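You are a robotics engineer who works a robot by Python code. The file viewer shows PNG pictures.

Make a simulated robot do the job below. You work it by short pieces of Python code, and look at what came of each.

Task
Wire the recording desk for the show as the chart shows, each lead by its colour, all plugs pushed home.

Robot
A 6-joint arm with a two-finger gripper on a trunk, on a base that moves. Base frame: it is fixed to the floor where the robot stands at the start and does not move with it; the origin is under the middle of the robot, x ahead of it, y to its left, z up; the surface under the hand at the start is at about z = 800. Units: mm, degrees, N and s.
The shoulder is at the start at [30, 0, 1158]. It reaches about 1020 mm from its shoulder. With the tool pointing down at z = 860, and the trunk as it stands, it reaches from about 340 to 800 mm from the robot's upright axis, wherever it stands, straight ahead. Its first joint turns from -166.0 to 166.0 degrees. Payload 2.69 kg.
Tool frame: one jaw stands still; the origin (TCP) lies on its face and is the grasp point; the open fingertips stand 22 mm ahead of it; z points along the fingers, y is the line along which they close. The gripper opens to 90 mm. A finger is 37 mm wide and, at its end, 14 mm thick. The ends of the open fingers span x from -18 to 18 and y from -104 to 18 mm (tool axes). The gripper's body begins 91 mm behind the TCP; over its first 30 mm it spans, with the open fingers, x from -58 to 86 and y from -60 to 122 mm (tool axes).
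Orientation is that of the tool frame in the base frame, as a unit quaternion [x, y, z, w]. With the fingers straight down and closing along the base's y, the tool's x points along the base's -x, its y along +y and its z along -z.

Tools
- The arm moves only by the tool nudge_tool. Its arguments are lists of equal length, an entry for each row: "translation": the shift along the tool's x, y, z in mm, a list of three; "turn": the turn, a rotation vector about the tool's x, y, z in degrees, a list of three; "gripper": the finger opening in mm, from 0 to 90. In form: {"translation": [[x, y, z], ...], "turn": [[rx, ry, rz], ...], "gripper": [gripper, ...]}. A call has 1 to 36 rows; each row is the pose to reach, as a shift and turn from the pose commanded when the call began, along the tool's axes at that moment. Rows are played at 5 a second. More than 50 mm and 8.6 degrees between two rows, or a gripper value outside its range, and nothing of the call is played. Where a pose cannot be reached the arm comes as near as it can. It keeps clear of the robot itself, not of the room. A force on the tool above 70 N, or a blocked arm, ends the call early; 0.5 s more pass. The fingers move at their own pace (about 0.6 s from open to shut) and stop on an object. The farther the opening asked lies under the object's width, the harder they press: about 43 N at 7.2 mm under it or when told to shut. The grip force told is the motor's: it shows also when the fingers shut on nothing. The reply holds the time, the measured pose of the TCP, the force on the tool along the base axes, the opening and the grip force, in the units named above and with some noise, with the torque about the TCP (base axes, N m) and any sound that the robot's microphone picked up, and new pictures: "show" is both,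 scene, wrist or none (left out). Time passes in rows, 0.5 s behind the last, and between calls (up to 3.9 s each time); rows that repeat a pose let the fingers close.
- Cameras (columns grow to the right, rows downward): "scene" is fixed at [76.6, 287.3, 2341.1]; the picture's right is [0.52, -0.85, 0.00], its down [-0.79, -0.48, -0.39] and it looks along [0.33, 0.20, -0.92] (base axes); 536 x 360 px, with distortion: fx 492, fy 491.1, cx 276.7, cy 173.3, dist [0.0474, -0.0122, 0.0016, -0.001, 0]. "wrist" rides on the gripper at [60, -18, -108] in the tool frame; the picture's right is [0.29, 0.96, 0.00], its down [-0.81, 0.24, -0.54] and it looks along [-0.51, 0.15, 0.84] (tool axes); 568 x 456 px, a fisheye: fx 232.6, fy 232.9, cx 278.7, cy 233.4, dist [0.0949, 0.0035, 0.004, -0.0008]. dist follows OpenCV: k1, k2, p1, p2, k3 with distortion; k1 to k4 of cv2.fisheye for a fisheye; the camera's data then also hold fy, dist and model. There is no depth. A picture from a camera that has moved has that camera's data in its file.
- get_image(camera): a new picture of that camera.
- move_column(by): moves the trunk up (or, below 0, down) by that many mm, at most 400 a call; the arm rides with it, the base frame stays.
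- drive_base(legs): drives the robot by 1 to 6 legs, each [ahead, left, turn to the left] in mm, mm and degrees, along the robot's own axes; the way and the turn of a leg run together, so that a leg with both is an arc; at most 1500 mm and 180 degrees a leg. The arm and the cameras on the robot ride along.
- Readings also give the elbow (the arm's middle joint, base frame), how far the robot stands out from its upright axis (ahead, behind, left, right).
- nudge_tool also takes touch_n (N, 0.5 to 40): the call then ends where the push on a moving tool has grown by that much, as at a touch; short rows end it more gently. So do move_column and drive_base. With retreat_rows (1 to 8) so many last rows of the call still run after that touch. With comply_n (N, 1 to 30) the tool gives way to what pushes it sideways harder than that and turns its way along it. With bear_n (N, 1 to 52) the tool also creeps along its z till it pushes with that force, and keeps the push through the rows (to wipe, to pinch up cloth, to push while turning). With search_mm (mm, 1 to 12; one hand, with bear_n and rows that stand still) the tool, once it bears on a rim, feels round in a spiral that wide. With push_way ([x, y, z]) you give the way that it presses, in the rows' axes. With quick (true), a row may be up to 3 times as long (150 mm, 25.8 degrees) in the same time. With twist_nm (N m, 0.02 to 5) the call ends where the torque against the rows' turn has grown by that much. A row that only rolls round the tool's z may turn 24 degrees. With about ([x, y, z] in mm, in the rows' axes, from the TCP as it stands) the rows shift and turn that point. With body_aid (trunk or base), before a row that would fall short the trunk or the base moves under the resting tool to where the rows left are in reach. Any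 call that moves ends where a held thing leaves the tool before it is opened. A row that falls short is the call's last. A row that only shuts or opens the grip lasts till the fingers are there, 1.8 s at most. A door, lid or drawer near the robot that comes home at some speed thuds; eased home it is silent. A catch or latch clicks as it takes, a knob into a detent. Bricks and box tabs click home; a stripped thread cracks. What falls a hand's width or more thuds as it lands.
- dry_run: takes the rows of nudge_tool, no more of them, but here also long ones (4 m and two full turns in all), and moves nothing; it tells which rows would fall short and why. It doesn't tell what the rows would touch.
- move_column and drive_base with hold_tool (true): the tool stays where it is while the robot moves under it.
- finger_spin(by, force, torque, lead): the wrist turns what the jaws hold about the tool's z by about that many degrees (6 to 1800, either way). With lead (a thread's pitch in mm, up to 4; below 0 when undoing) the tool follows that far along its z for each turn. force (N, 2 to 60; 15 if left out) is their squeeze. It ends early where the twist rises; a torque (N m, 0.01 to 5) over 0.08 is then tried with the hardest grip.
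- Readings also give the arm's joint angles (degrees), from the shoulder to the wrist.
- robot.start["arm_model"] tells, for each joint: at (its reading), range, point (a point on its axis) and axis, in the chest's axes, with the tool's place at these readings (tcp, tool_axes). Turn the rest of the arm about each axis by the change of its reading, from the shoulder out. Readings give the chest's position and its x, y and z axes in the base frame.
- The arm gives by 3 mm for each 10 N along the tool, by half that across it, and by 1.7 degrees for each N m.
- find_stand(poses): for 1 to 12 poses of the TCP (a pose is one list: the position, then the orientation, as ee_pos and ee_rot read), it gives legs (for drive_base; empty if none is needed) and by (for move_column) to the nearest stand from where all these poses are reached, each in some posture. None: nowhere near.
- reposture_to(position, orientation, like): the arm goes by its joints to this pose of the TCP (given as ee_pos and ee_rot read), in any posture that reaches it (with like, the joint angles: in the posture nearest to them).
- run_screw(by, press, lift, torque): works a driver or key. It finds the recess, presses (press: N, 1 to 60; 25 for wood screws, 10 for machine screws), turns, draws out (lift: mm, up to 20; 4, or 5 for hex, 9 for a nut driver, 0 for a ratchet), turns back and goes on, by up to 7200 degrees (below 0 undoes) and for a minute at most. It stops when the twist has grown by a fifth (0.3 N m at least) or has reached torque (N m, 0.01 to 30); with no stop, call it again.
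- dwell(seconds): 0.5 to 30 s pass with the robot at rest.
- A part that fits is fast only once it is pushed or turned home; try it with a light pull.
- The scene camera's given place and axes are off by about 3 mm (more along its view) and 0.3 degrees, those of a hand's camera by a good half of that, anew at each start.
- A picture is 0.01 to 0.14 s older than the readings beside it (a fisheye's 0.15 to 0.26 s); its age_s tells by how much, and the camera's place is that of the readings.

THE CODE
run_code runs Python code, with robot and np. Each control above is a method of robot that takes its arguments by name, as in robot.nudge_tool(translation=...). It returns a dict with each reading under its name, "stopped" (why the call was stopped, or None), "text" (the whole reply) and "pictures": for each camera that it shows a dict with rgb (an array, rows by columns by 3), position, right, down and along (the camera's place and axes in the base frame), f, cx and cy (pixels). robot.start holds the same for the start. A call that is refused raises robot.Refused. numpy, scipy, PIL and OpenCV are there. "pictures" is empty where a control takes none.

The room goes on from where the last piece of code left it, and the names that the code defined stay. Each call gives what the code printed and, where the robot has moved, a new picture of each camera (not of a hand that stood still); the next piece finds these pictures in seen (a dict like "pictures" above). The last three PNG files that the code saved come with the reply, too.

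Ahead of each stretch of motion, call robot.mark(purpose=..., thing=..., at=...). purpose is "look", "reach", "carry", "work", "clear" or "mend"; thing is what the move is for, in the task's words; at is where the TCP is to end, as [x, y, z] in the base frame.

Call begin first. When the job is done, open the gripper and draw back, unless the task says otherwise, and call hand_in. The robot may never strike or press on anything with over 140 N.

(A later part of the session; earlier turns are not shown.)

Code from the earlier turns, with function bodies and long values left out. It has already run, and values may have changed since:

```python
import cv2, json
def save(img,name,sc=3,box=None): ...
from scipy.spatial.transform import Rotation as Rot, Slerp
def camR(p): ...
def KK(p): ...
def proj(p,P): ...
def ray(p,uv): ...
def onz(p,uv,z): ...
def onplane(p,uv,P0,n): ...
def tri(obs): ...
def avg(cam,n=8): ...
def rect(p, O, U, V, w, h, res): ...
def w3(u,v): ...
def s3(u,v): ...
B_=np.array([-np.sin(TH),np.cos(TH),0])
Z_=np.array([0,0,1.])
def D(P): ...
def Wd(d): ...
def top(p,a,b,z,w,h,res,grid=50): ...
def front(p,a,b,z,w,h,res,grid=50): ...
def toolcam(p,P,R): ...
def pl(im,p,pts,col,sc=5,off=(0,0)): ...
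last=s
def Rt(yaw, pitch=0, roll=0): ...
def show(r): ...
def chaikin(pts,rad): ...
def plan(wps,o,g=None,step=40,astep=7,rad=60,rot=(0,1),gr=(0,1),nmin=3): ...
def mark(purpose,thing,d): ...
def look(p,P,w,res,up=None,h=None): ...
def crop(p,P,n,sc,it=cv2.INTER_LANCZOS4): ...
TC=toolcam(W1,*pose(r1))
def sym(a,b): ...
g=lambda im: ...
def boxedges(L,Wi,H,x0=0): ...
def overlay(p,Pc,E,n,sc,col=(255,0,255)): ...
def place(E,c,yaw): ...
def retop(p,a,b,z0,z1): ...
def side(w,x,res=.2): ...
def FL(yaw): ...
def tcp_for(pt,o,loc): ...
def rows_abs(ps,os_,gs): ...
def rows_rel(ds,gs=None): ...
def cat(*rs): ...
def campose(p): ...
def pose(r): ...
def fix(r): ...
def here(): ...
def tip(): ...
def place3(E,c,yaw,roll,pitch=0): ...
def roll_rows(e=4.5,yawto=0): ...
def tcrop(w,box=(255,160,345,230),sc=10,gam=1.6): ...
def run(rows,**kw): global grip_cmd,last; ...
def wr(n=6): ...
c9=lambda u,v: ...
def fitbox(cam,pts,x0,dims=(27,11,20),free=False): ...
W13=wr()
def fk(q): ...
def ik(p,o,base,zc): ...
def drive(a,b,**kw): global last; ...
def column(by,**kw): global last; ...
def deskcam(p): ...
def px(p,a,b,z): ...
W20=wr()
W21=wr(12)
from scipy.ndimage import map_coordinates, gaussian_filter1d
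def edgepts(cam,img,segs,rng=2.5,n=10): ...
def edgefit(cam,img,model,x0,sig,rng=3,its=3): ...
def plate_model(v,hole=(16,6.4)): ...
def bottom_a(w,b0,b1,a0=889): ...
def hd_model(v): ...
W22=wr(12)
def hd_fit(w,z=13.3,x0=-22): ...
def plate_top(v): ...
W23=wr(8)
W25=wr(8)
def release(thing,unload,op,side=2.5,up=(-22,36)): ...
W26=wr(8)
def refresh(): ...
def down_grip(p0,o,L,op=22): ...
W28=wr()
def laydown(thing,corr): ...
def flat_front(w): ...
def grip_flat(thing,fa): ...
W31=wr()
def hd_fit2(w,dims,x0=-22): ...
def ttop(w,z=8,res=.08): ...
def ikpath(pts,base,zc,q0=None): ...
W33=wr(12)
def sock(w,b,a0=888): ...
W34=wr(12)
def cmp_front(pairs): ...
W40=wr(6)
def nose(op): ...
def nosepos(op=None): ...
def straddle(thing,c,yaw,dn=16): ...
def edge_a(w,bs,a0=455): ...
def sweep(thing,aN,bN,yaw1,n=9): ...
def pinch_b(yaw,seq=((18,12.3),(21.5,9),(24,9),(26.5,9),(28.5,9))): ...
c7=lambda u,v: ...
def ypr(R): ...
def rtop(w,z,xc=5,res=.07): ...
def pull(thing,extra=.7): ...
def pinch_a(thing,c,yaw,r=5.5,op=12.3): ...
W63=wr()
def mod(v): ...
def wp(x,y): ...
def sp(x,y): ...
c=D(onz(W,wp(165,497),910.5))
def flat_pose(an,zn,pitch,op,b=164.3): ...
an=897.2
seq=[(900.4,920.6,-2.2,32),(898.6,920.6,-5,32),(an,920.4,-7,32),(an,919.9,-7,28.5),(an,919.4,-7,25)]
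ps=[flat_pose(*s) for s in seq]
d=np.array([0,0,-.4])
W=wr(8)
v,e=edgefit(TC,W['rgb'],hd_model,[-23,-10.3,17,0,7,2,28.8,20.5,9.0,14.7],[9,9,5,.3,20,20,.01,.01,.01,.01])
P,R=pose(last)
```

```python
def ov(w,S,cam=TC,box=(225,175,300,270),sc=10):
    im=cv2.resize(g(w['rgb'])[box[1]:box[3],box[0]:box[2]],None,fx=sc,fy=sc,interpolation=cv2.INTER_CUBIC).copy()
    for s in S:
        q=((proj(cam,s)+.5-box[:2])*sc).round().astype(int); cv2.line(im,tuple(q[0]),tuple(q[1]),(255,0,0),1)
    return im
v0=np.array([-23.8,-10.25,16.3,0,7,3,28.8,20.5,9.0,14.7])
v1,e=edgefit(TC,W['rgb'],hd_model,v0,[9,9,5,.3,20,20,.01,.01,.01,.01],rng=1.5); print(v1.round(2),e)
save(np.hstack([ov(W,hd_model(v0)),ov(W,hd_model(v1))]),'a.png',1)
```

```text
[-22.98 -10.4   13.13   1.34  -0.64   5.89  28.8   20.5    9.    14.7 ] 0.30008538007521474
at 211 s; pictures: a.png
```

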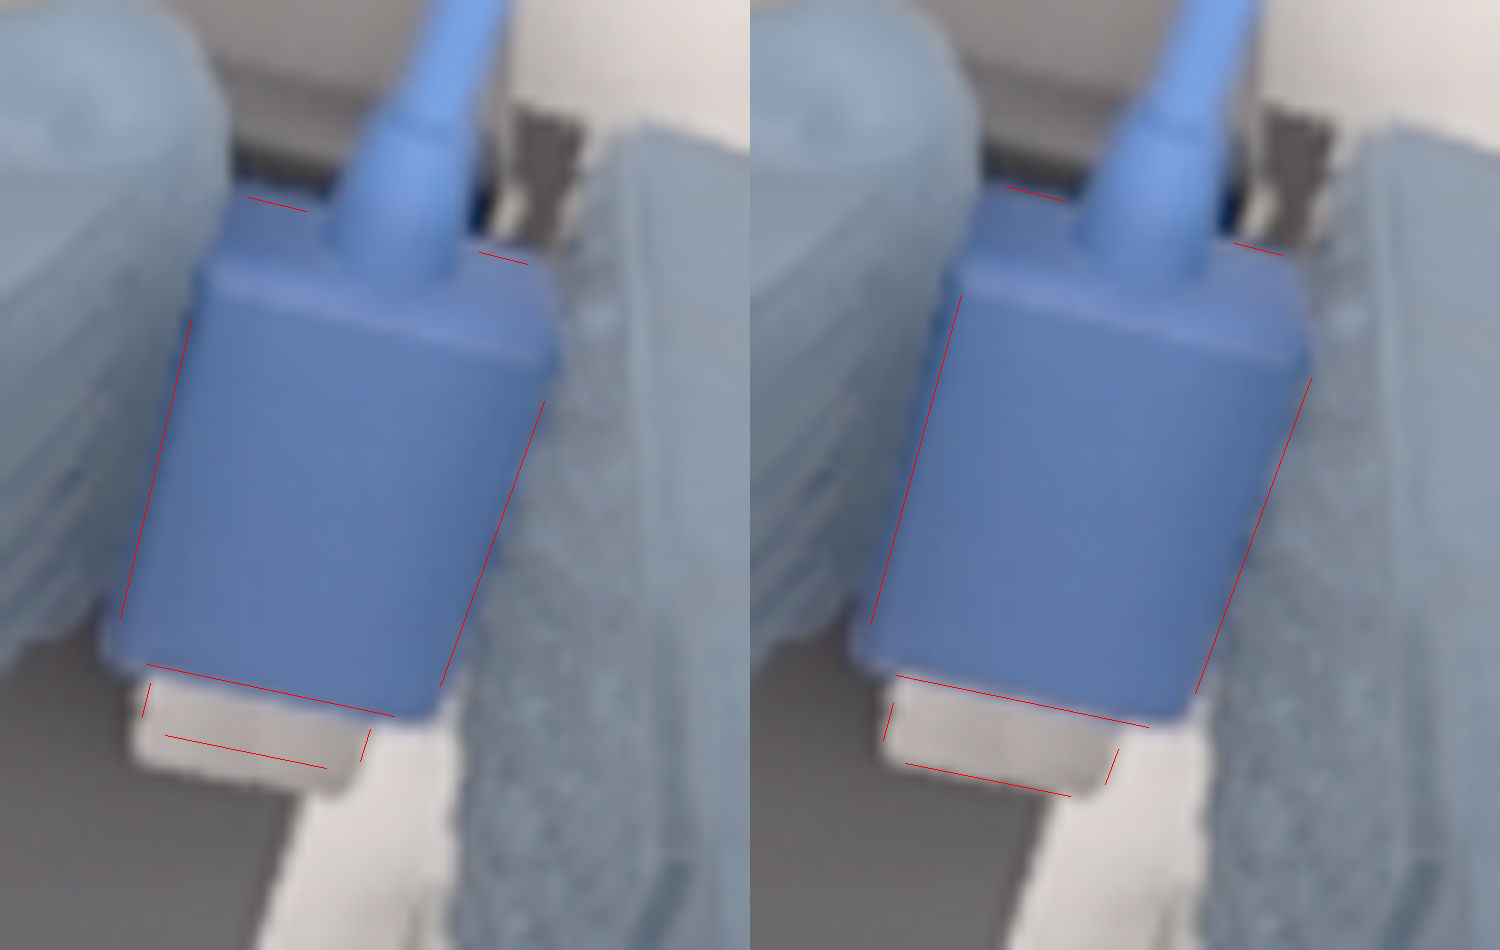

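```python
Wb1=W
for k,vv in list(globals().items()):
    if isinstance(vv,dict) and 'rgb' in vv and 'P' in vv:
        print(k,D(vv['P']).round(1),np.round(ypr(vv['R']),1))
```

```text
w [898.7 163.6 929.6] [-0.1 -0.1  2.1]
W11 [554.8  62.1 828.4] [-108.5    0.2    8. ]
W12 [554.9  61.1 822.6] [-108.3    0.     8.1]
W13 [554.7  61.4 822.9] [-108.4   -0.     8. ]
W14 [559.7  71.7 853.3] [-103.     0.1    4.1]
W15 [860.9 163.1 984.5] [0.1 0.1 0.2]
W16 [903.1 141.6 932.5] [0. 0. 2.]
W17 [903.4 162.9 934.1] [0.  0.1 1.9]
Q [903.4 165.7 929.2] [-0.   0.1  1.8]
W18 [903.4 165.7 929.2] [-0.   0.1  1.8]
W19 [903.  165.6 929.6] [-0.  -0.   2.7]
W20 [898.8 164.8 929.9] [ 0.  -0.   2.8]
W21 [812.  414.9 858.5] [-0.  -0.2  3.3]
W22 [853.7 416.5 858.2] [-0. -0.  2.]
W23 [865.3 416.4 858.2] [-0.3  0.5  1.8]
W24 [864.8 415.9 857.3] [-0.1  0.1  1.9]
W25 [864.  416.  857.5] [-0.1 -0.   1.9]
W26 [843.1 419.1 893.6] [ 0.  -0.1  2. ]
W27 [609.2  46.4 850.9] [-107.5    0.     4.6]
W28 [612.6  45.8 822.3] [-107.2   -0.2    5.1]
W29 [904.4 143.4 932.3] [-0.   0.   2.3]
W30 [901.3 164.6 930.9] [-0.   0.   2.2]
W31 [898.7 163.6 929.6] [-0.1 -0.1  2.1]
W32 [788.9 811.4 953.2] [-0.9 -0.2  2.1]
W33 [814.4 967.6 856.9] [0.2 3.4 2.2]
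W34 [852.2 966.  856.4] [-0.2  3.7  2.1]
W35 [863.3 965.8 857.4] [0.  3.7 2.4]
W36 [861.3 966.  856.4] [-0.2  0.2  1.9]
W37 [863.6 966.4 856.6] [-0.3  0.6  1.7]
W38 [865.  966.6 856.3] [-0.4  0.8  1.7]
W39 [863.4 966.9 856.1] [0.1 0.2 1.9]
W40 [828.9 969.1 910.6] [0.1 0.2 1.9]
W41 [825.1 703.2 910.5] [0.2 0.3 1.9]
W42 [495.4 734.3 865. ] [60.1 -0.   3.9]
W43 [500.2 726.5 822. ] [58.1 -0.  15.4]
W44 [449.5 721.3 816.7] [90.  -0.1  0.1]
W45 [464.8 753.2 826.4] [46.   0.  14.5]
W46 [469.7 751.4 821.4] [46.   0.  15.2]
W47 [473.1 747.8 820.5] [46.   0.1 28.5]
W48 [473.2 747.6 820.6] [45.9  0.2 28.5]
W49 [532.7 747.3 856.9] [61.9 -0.1 19.9]
W50 [780.  726.8 861.8] [180.  20.   0.]
W51 [787.7 731.5 857.8] [180.    0.   -0.1]
W52 [862.7 732.5 859.1] [179.5  -1.    0.2]
W53 [853.7 731.8 853.1] [180.1  -0.1   0. ]
W54 [789.3 725.3 885.6] [164.9  11.9   0.1]
W55 [534.9 705.7 842. ] [58.1 -0.1 15. ]
W56 [544.2 713.  821.6] [57.7  0.  15. ]
W57 [548.3 710.  820.7] [58.2 -0.1 28.7]
W58 [548.3 709.7 820.5] [58.3 -0.1 28.7]
W59 [588.2 674.5 875.1] [70.   0.1 19.8]
W60 [785.5 520.1 858.8] [179.9  -0.   -0. ]
W61 [789.6 535.1 889.7] [165.2  10.2   0. ]
W62 [641.5 662.5 855. ] [72.   0.1  5.1]
W63 [639.5 663.2 823.7] [72.2 -0.1  4.9]
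W [895.7 164.1 929.6] [ 0.  -7.2  2. ]
cam [901.7 164.8 931.9] [0.1 0.2 2. ]
Wb1 [895.7 164.1 929.6] [ 0.  -7.2  2. ]
at 211 s; pictures: none, as the robot has not moved
```

```python
save(np.hstack([g(ttop(x,1.5)) for x in(W13,W28,W63)]),'a.png',1)
save(np.hstack([g(ttop(x,8)) for x in(W20,W31,Wb1)]),'b.png',1)
for x in(W20,W31): hd_fit2(x,(28.8,20.5,9.0,14.7))
```

```text
plug [-21.7  -10.33  12.59  -0.4   -0.21   4.9 ] 0.39
plug [-21.48 -10.43  10.1   -0.09  -4.29   2.88] 0.31
at 211 s; pictures: a.png, b.png
```

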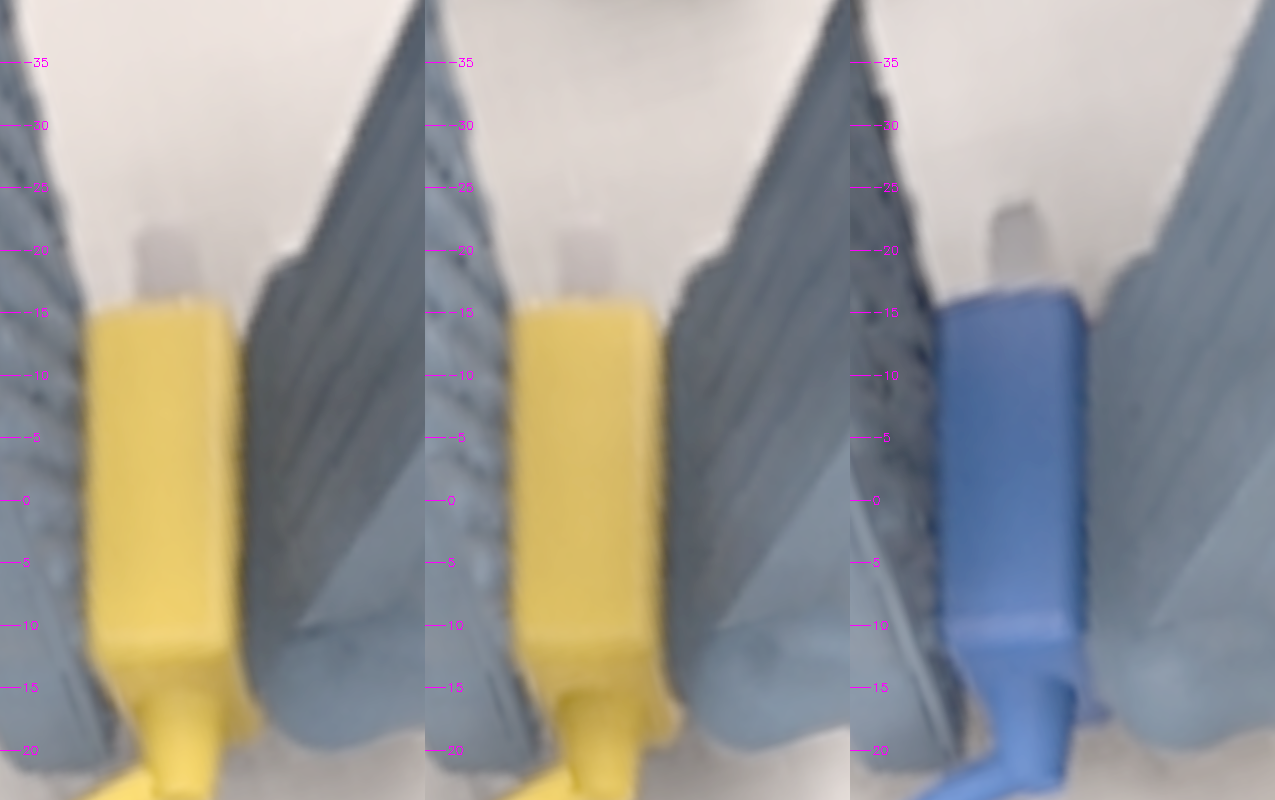

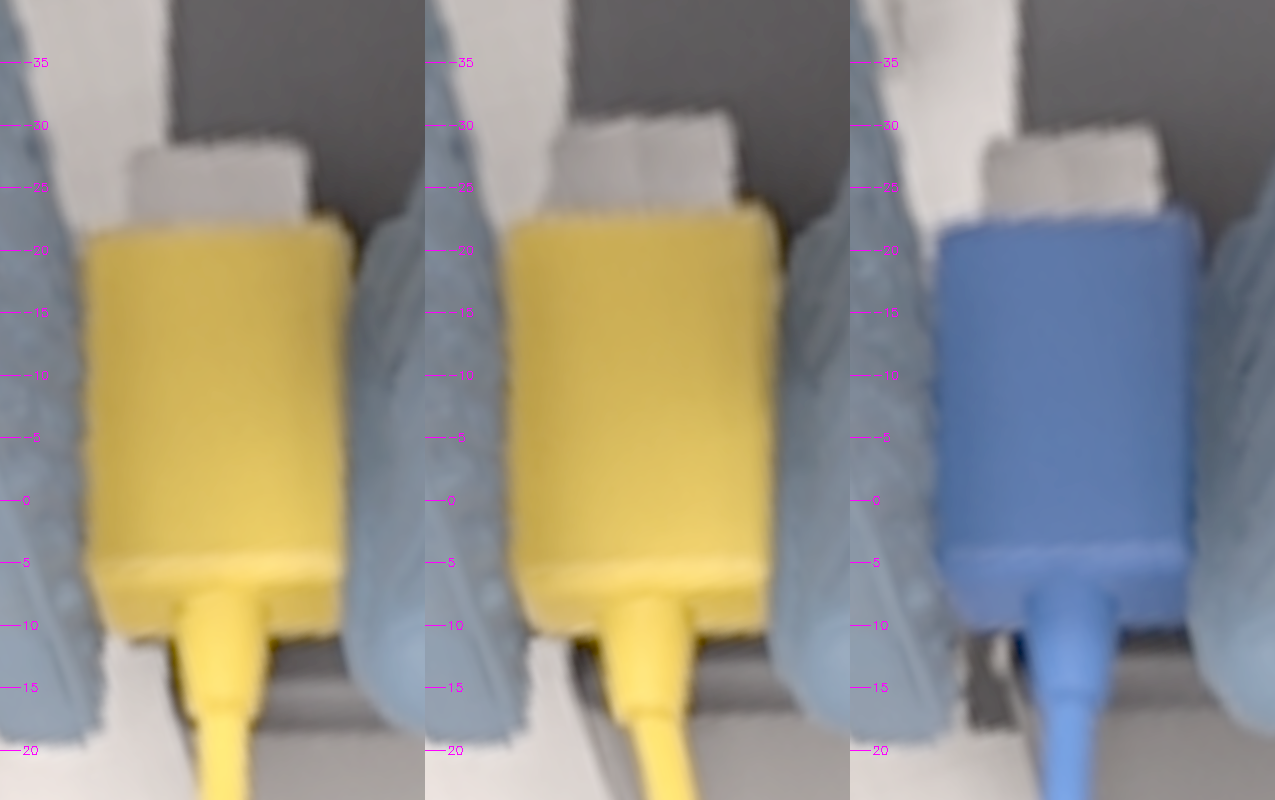

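```python
mark('carry','blue plug',[861,-128,858])
run(plan([[890,164,958],[815,110,950],[800,-100,875],[815,-128,858]],[0,-2,2.5],0,step=35,rad=45))
W=wr(8); Wb2=W
v=sock(W,-138)
v1,e=edgefit(TC,W['rgb'],hd_model,[-23,-10.3,13.1,0,0,4,28.8,20.5,9.0,14.7],[9,9,5,.3,20,20,.01,.01,.01,.01],rng=1.2); print(v1.round(2),e)
save(np.hstack([g(front(W,v[0],-138,845,80,64,.08,5)),g(ttop(W,8))]),'a.png',1)
```

```text
resid [ 0.6  0.3 -1.1] [ 0.5  0.6 -0.4]
t 214.8 desk [ 815.2 -127.8  857.7] ypr [ 0.07 -2.15  2.61] F [-0.1  0.9  0.1] T [ 0.02  0.   -0.02] open 19.7 42.5 stop None J [7.5, 45.2, 0.0, 69.6, 3.9, 64.3, -29.5]
    ["joints allow a turn about the tool's z of: [200.0, -140.0]"]
bottom (array([889.78333709, 890.09924341]), np.float64(0.13750449359563366))
plate [ 887.94 -138.57  846.21   34.08   22.91] 0.62
[-22.99 -10.18  13.68   0.54   2.67   4.15  28.8   20.5    9.    14.7 ] 0.3186577283924632
at 215 s; pictures: scene, wrist, a.png
```

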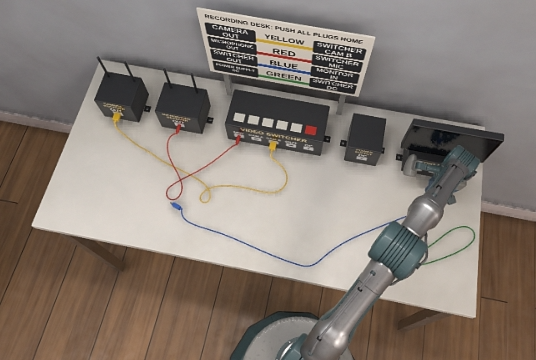

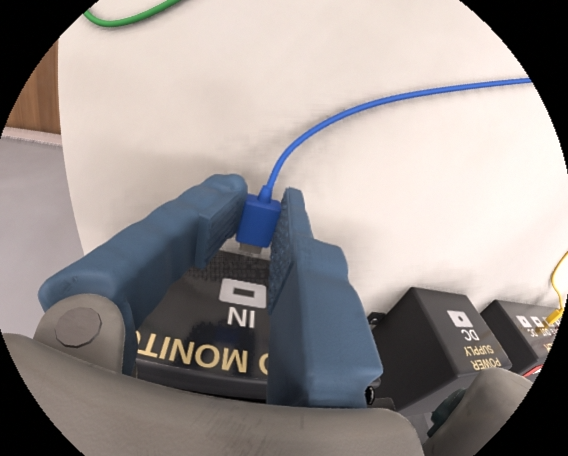

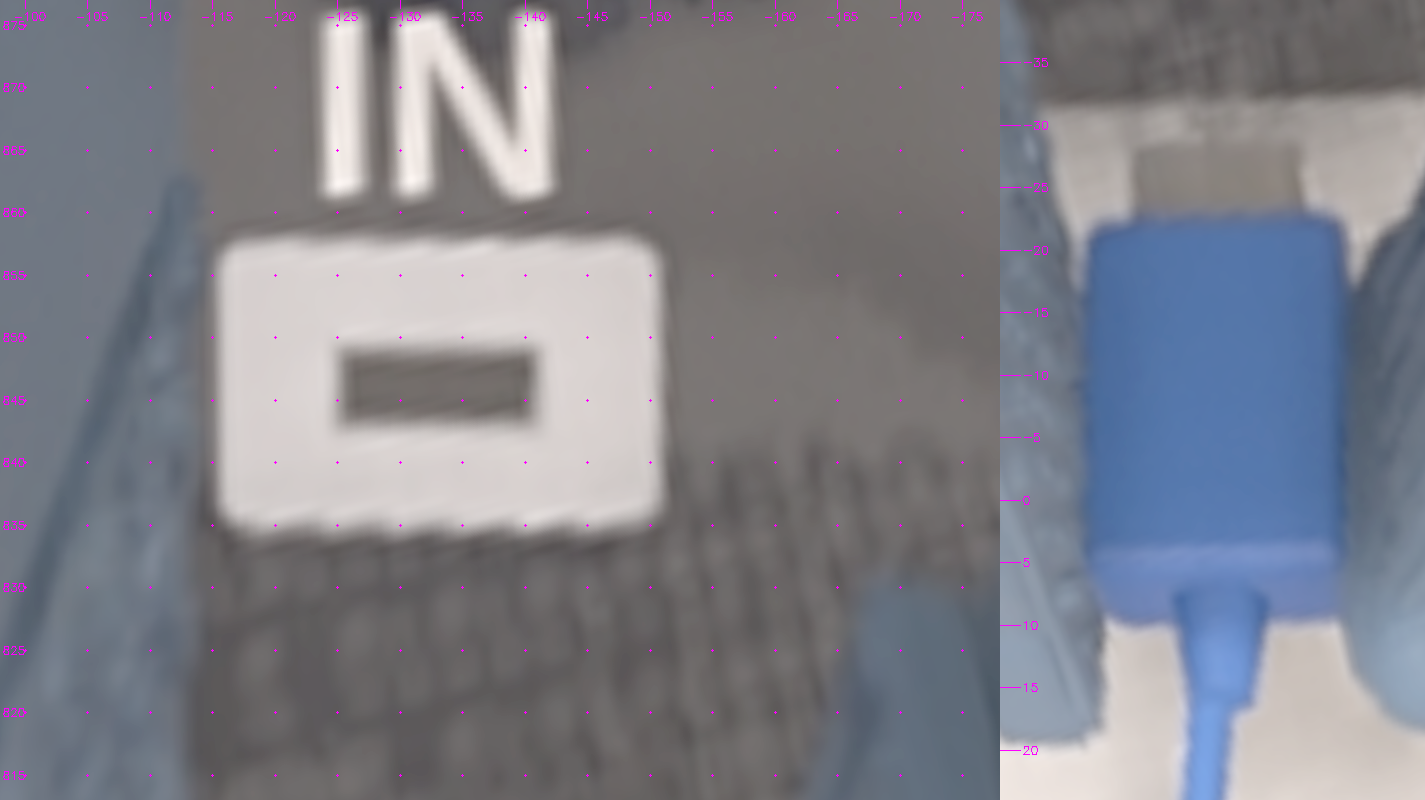

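```python
v=sock(W,-133.2)
print(sock(W21,406), sock(W33,956))
```

```text
bottom (array([889.90642383, 889.90318218]), np.float64(0.16100994393262813))
plate [ 887.9  -133.2   846.29   35.2    22.97] 0.11
bottom (array([889.92113713, 889.89716635]), np.float64(0.06981697699506685))
plate [887.91 406.42 846.07  34.8   22.73] 0.14
bottom (array([888.21869943, 888.10985602]), np.float64(0.07676397754095167))
plate [886.16 955.9  846.12  34.79  22.72] 0.09
[887.90915175 406.4226051  846.06926862  34.79508066  22.73373245] [886.16427773 955.90163301 846.11900392  34.78749815  22.71942554]
at 215 s; pictures: none, as the robot has not moved
```

```python
loc=[-23,-10.3,13.5]; o=[0,-3.5,3]
t=tcp_for(np.array([874.9,-133.1,844.6]),o,loc); print(t)
mark('carry','blue plug',t+[12.5,0,0])
run(plan([t],o,0,step=12))
W=wr(8); Wb3=W
save(cmp_front([(W,887.4,-133.1),(W22,887.4,406.4),(W34,885.7,955.9)]),'a.png',.7)
```

```text
[ 851.11874435 -123.4458476   857.19322124]
  resid [ 0.7 -0.4 -0.4] [-0.3 -0.5  0.7]
t 216.7 desk [ 851.2 -123.6  857.2] ypr [ 0.01 -3.51  3.09] F [ 0.3 -0.3  0.6] T [0.01 0.01 0.02] open 19.7 42.4 stop None J [6.1, 49.7, 0.0, 60.9, 4.8, 67.5, -28.3]
    ["joints allow a turn about the tool's z of: [200.0, -140.0]"]
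at 217 s; pictures: scene, wrist, a.png
```

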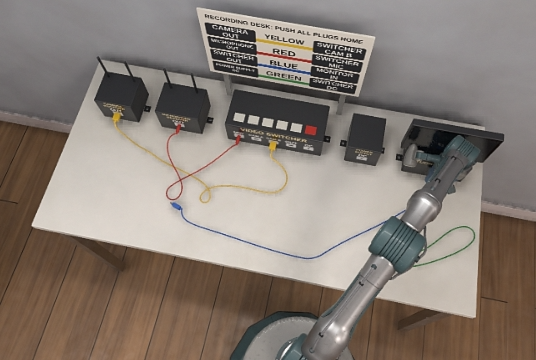

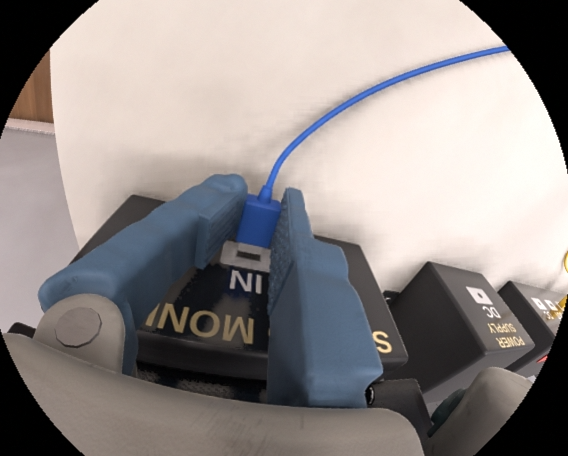

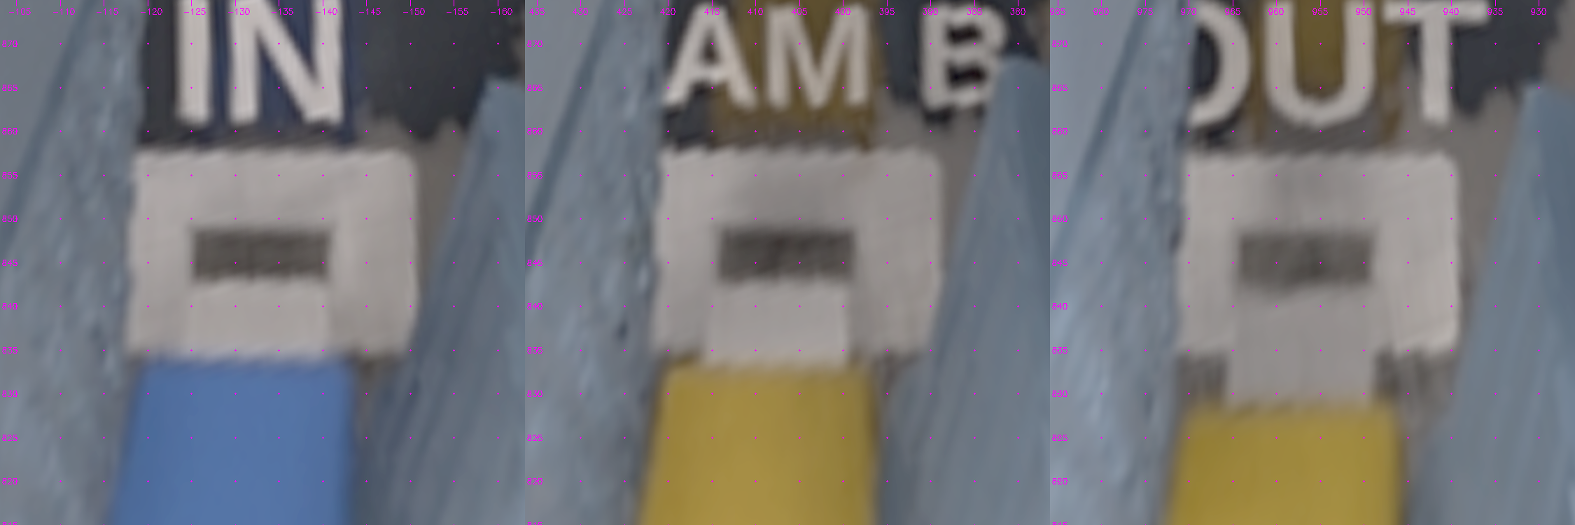

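```python
mark('work','blue plug',here()+[13,0,0])
run(rows_rel([[d,0,0] for d in np.arange(2,19.1,1.4)]),touch_n=12)
W=wr(6); Wb4=W
save(cmp_front([(W,887.4,-133.1),(W23,887.4,406.4),(W25,887.4,406.4)]),'a.png',.7)
```

```text
t 219.1 desk [ 859.5 -123.5  856.7] ypr [ 0.27 -3.09  3.23] F [-4.8  0.  -1.3] T [-0.05 -0.04  0.09] open 19.7 42.6 stop stopped in row 10: the force on the tool changed by as much as was asked; the commanded pose now lies on the row's line, as far along as the tool got J [5.8, 51.4, 0.0, 57.9, 4.6, 69.4, -28.0]
    ["joints allow a turn about the tool's z of: [200.0, -140.0]", "stopped in row 10: the force on the tool changed by as much as was asked; the commanded pose now lies on the row's line, as far along as the tool got"]
at 219 s; pictures: scene, wrist, a.png
```

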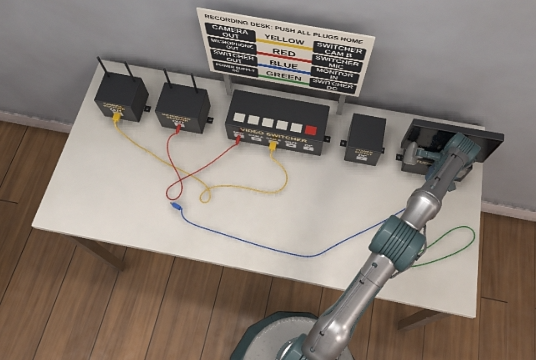

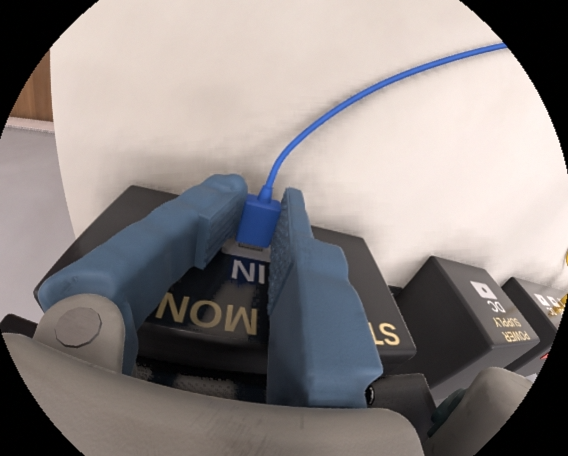

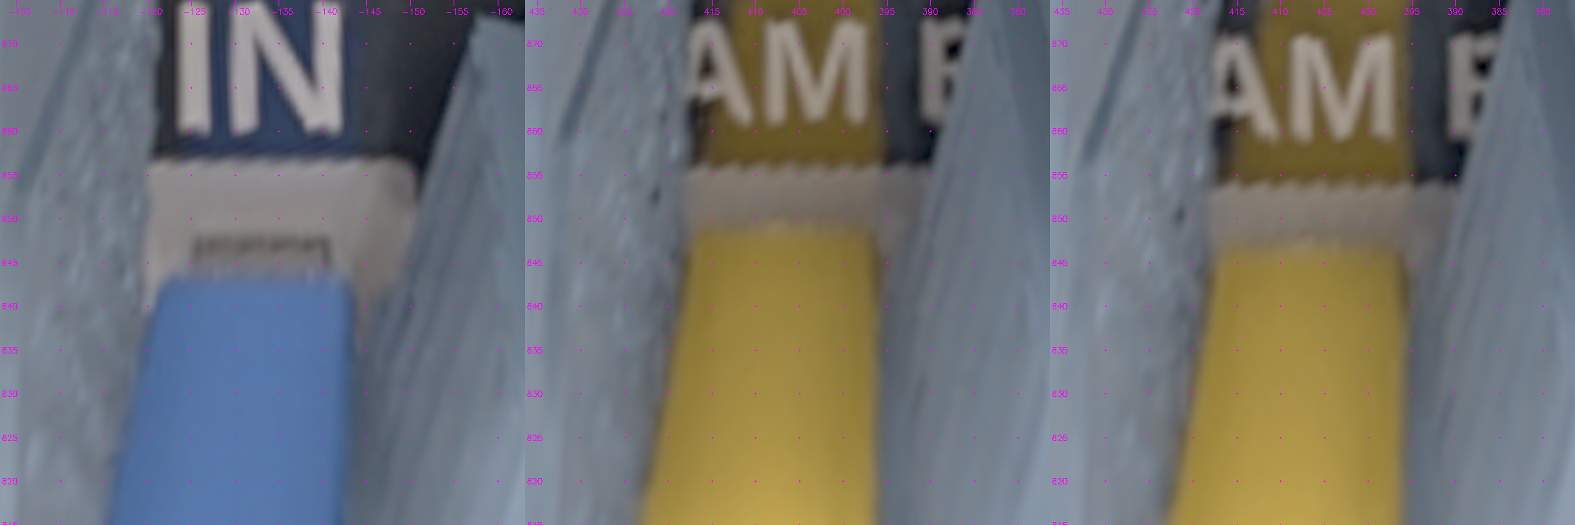

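```python
run(rows_rel([[d,0,0] for d in np.arange(1.2,9.7,1.2)]),touch_n=19)
W=wr(6); Wb5=W
save(cmp_front([(W,887.4,-133.1),(W23,887.4,406.4),(W25,887.4,406.4)]),'a.png',.7)
```

```text
t 221.5 desk [ 862.7 -124.8  855.4] ypr [ 0.94 -4.25  3.2 ] F [-6.  -2.5 -1.2] T [ 0.06 -0.42  0.33] open 19.7 43.1 stop stopped in row 8: the force on the tool changed by as much as was asked; the commanded pose now lies on the row's line, as far along as the tool got J [5.8, 51.2, 0.0, 58.4, 5.1, 67.9, -28.9]
    ["joints allow a turn about the tool's z of: [200.0, -140.0]", 'heard: snap', "stopped in row 8: the force on the tool changed by as much as was asked; the commanded pose now lies on the row's line, as far along as the tool got"]
at 222 s; pictures: scene, wrist, a.png
```

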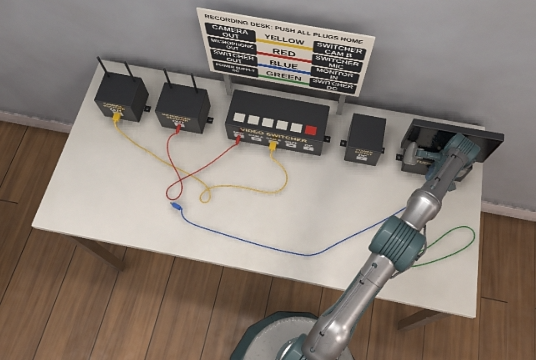

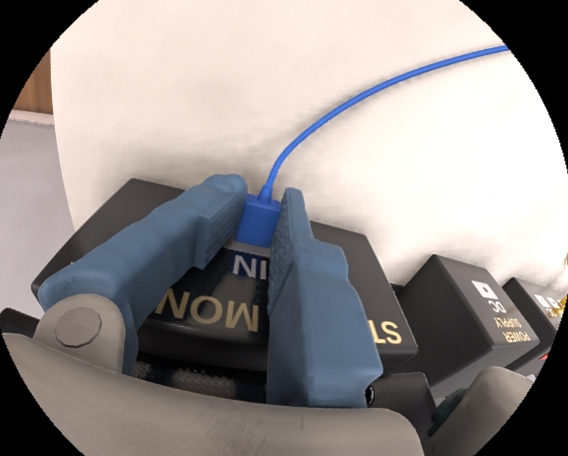

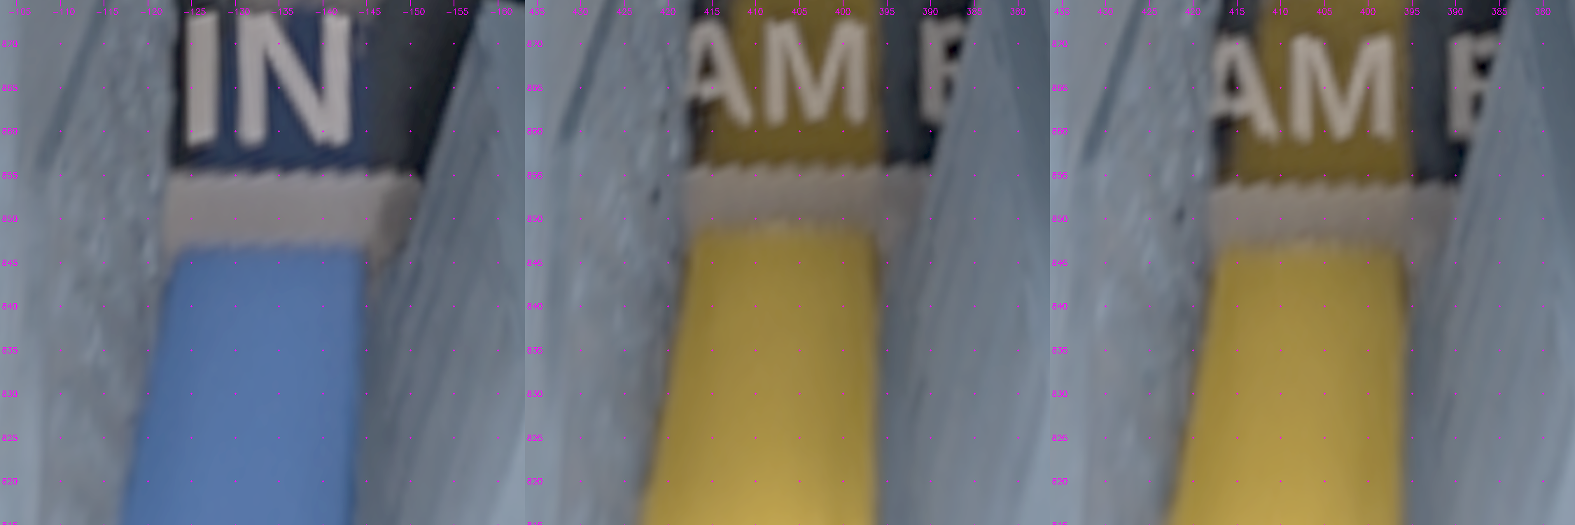

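```python
R0=Rt(0,-3.5,3); c=np.array([-14,-10.3,13.5])
seq=[(-4.3,0),(-5.1,0),(-5.7,.5),(-5.7,1.6),(-5.7,2.6),(-5.7,3.4)]
rows=dict(translation=[],turn=[],gripper=[])
for p_,d in seq:
    Q_=R0.T@Rt(0,p_,3); rows['turn'].append(Rot.from_matrix(Q_).as_rotvec(degrees=True).round(3).tolist()); rows['translation'].append((c-Q_@c+R0.T@Wd([d,0,0])).round(3).tolist()); rows['gripper'].append(0.)
run(rows,touch_n=16)
W=wr(6); Wb6=W
save(cmp_front([(W,887.4,-133.1),(Wb5,887.4,-133.1),(W25,887.4,406.4)]),'a.png',.7)
```

```text
resid [-2.6  0.7  0.9] [-3.   0.4 -0.1]
t 222.9 desk [ 864.7 -124.5  855. ] ypr [ 0.58 -5.82  3.12] F [-12.    0.6   0. ] T [-0.08 -0.04  0.17] open 19.7 43.4 stop None J [5.9, 50.7, 0.0, 59.5, 5.4, 66.5, -28.3]
    ["joints allow a turn about the tool's z of: [200.0, -140.0]"]
at 223 s; pictures: scene, wrist, a.png
```

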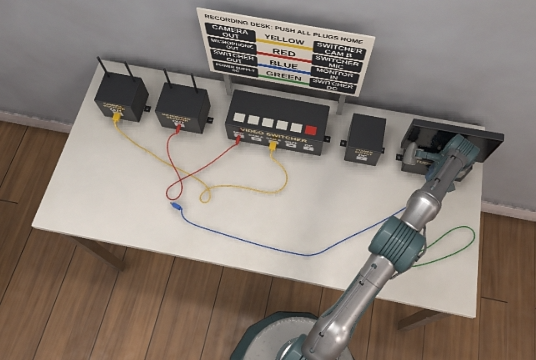

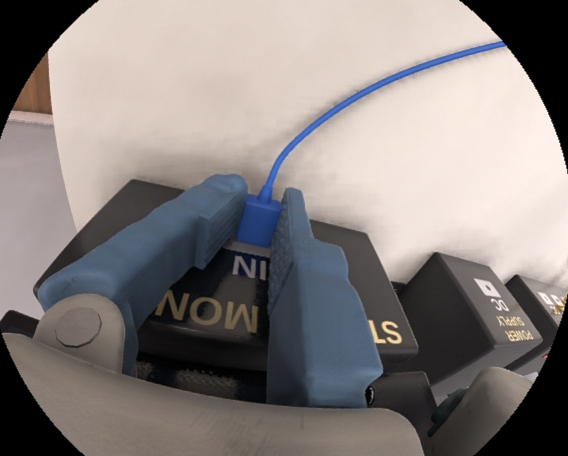

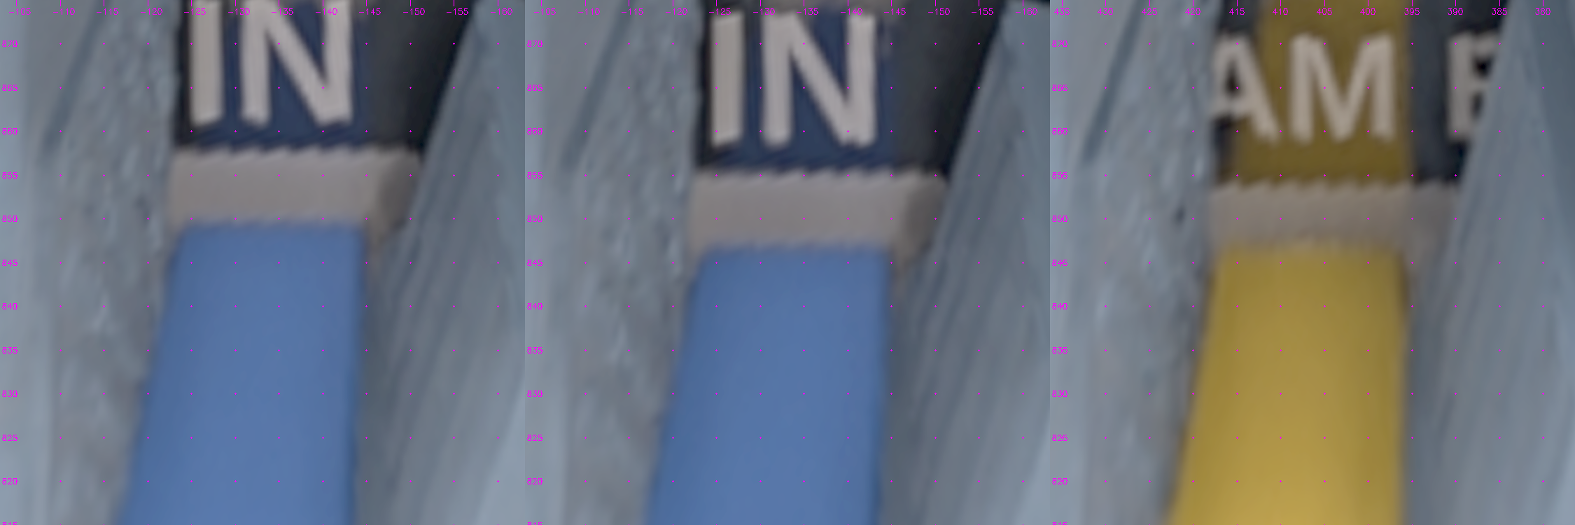

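```python
pull('blue plug',1.0)
W=wr(6); Wb7=W
save(cmp_front([(W,887.4,-133.1),(Wb6,887.4,-133.1)]),'a.png',.7)
```

```text
resid [ 3.5 -0.1  0.4] [ 3.4  0.3 -0.3]
t 223.8 desk [ 860.5 -124.5  855. ] ypr [ 0.3  -5.54  3.05] F [ 3.5 -1.8 -1.4] T [-0.05 -0.    0.09] open 19.7 42.8 stop None J [6.0, 50.1, 0.0, 60.4, 5.5, 65.9, -28.3]
    ["joints allow a turn about the tool's z of: [200.0, -140.0]"]
at 224 s; pictures: scene, wrist, a.png
```

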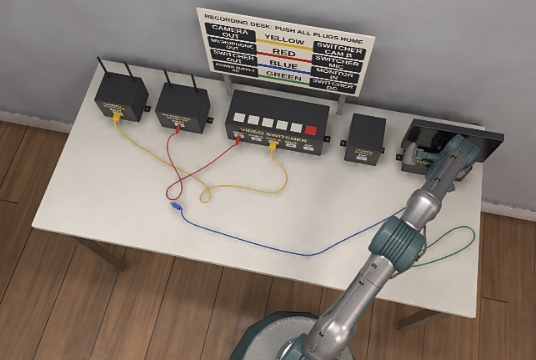

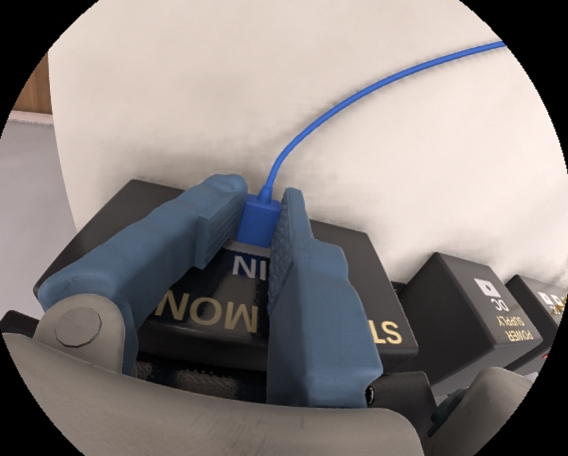

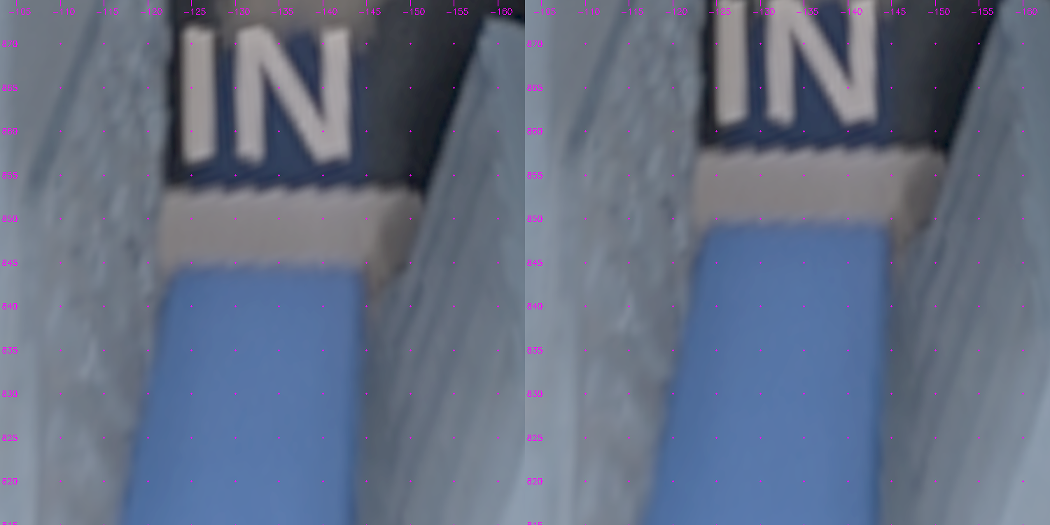

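```python
release('blue plug',[.8,-.3,0],30)
W=wr(6); Wb8=W; S=avg('scene',10)
save(cmp_front([(W,887.4,-133.1),(W26,887.4,406.4)]),'a.png',.7)
save(top(S,620,670,815,200,160,.25,20),'b.png',1)
print(ik([602,677,855],[72,0,5],(177,188),960))
```

```text
resid [1.8 0.9 1.8] [-0.1  1.5  1.5]
t 226.0 desk [ 839.6 -121.9  891.6] ypr [ 0.18 -5.68  3.14] F [ 1.  -0.5 -0.4] T [ 0.01  0.01 -0.01] open 29.6 0.0 stop None J [6.7, 44.7, 0.0, 64.9, 5.9, 66.6, -29.1]
    ["joints allow a turn about the tool's z of: [200.0, -140.0]"]
(array([-70.,  42.,  76.,   5.,  64., -25.]), np.float64(0.0))
at 226 s; pictures: scene, wrist, a.png, b.png
```

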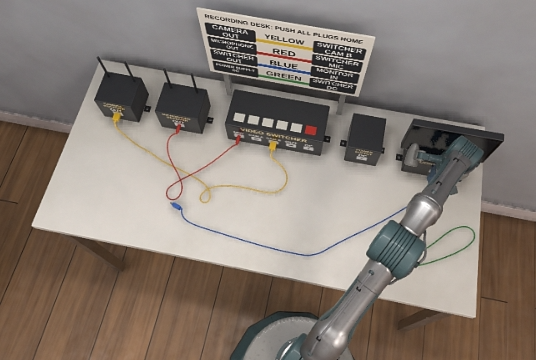

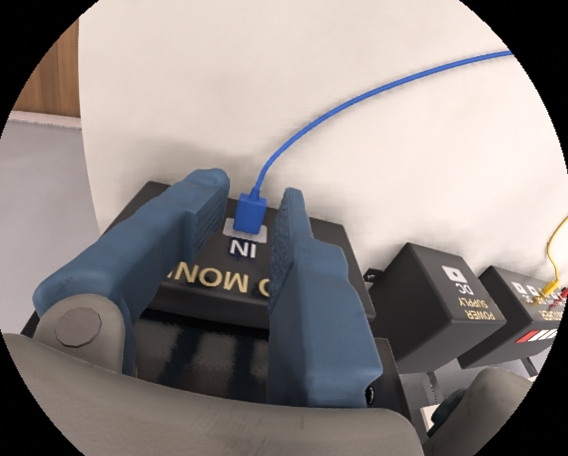

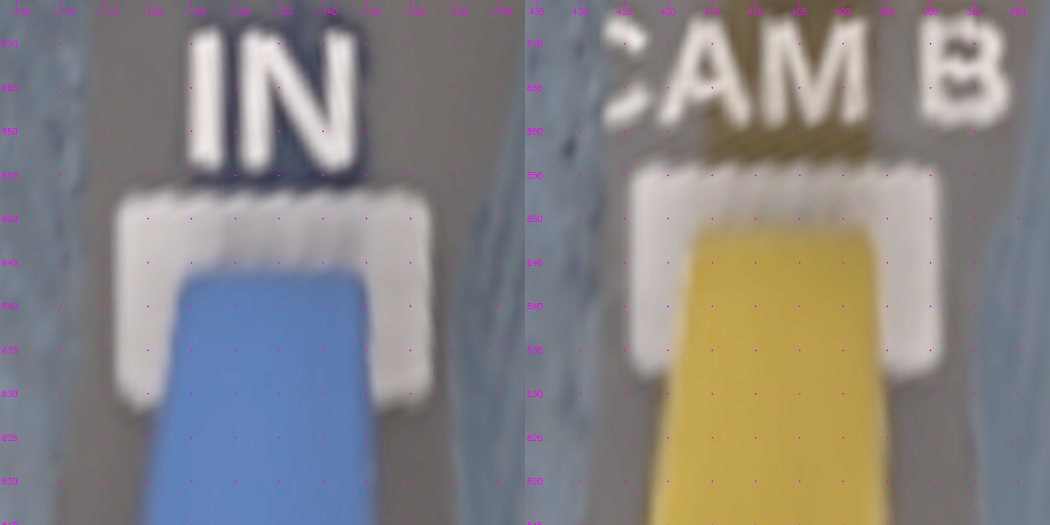

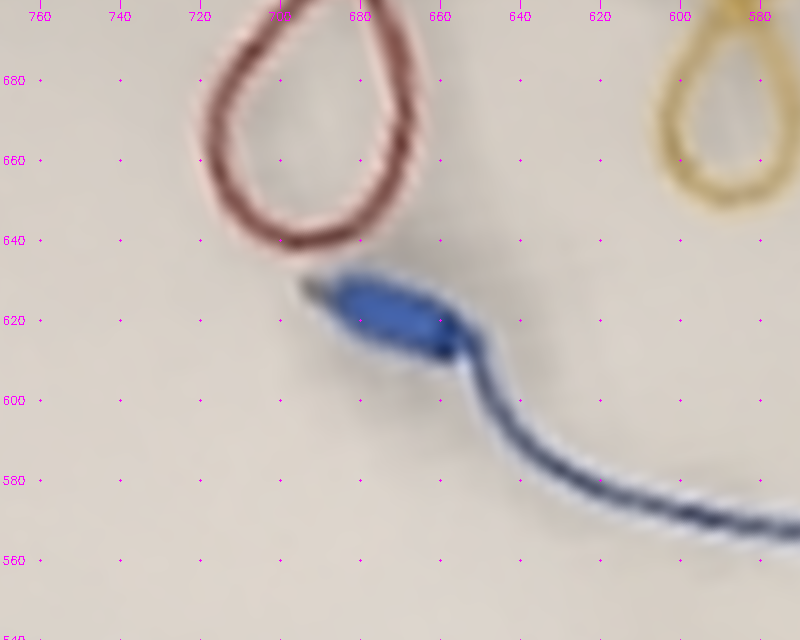

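```python
def seat(w,a,b,col):
    q=dict(w); q['rgb']=((w['rgb']/255.)**2.2).astype(np.float32)
    im=rect(q,Wd([a,b,845]),-B_,-Z_,50,50,.1); z=870-(np.arange(500)+.5)*.1
    s=np.concatenate([im[:,100:120],im[:,385:405]],1).mean((1,2)); gs=np.gradient(gaussian_filter1d(s,6)); zt,zb=z[gs.argmax()],z[gs.argmin()]
    c=im[:,190:310].mean(1); ch=c@np.array(col); gc=np.gradient(gaussian_filter1d(ch,6)); m=(z<zt-3)&(z>zt-16); zp=z[m][gc[m].argmax()]
    d=D(w['position']); return round(zt,1),round(zb,1),round(zp,1),'rel',round((zt-zp)/(zt-zb)*22.6,2),'slope',round((d[2]-850)/(a-d[0]),2)
print(seat(Wb8,887.4,-134.4,[-1,0,1])); print(seat(W26,887.4,406.6,[1,0,-1])); print(seat(W40,885.7,956,[1,0,-1]))
save(np.hstack([Wb8['rgb'][180:260,210:290],W26['rgb'][170:250,210:290]]),'a.png',9)
```

```text
(np.float64(852.4), np.float64(829.6), np.float64(844.8), 'rel', np.float64(7.43), 'slope', np.float64(1.2))
(np.float64(855.6), np.float64(832.8), np.float64(848.6), 'rel', np.float64(6.87), 'slope', np.float64(1.44))
(np.float64(856.6), np.float64(861.6), np.float64(849.8), 'rel', np.float64(-29.69), 'slope', np.float64(1.44))
at 226 s; pictures: a.png
```

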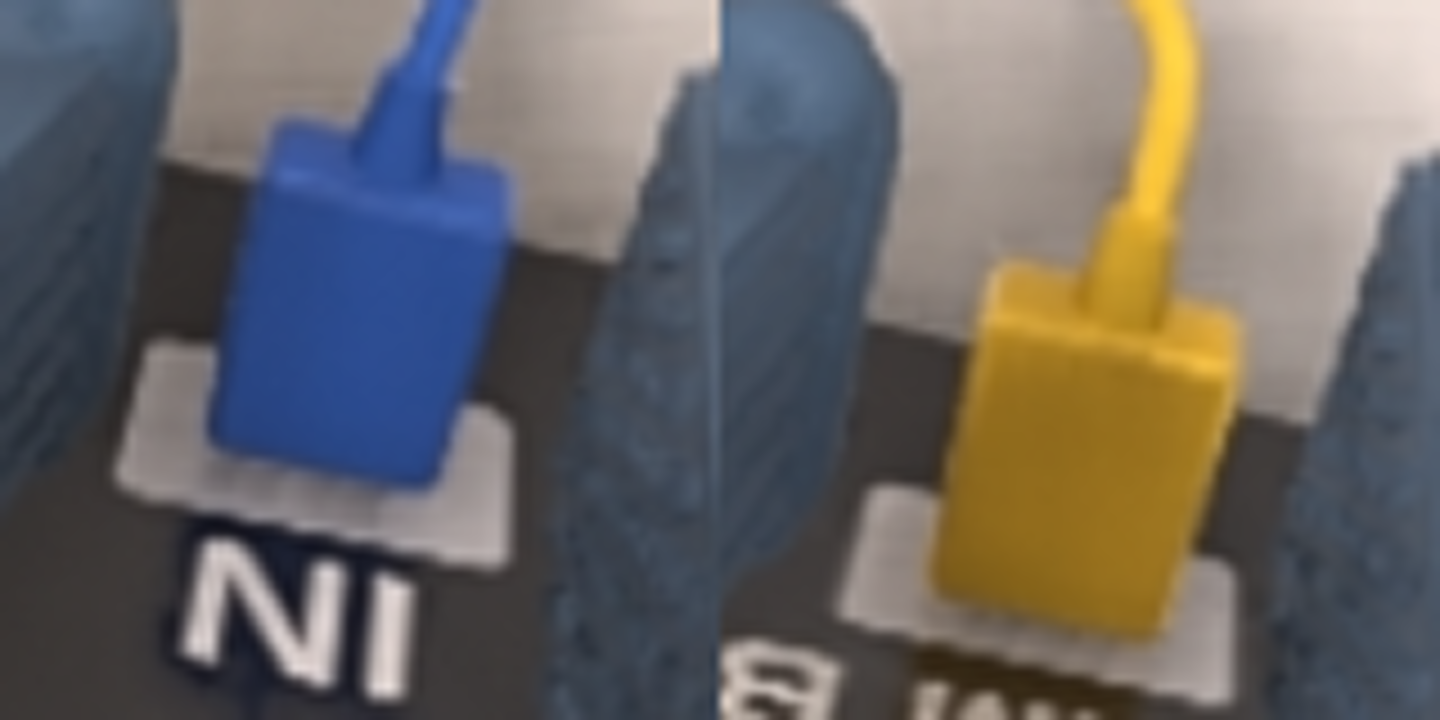

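```python
mark('reach','blue plug',[602,676,823.5])
run(plan([[795,-70,925],[690,380,930],[604,672,900],[603,676,855]],[72,0,5],22,step=45,rad=70,rot=(.08,.9)))
W=wr(8); Wb9=W
save(g(top(W,605,675,821,80,80,.1,5)),'a.png',1)
```

```text
t 231.7 desk [607.4 678.3 854.5] ypr [71.7   0.07  5.14] F [ 0.2  0.5 -0.6] T [-0.02 -0.02  0.02] open 23.9 0.0 stop None J [-70.1, 41.4, 0.0, 77.2, 5.3, 63.3, -24.4]
    ["joints allow a turn about the tool's z of: [190.0, -140.0]"]
at 232 s; pictures: scene, wrist, a.png
```

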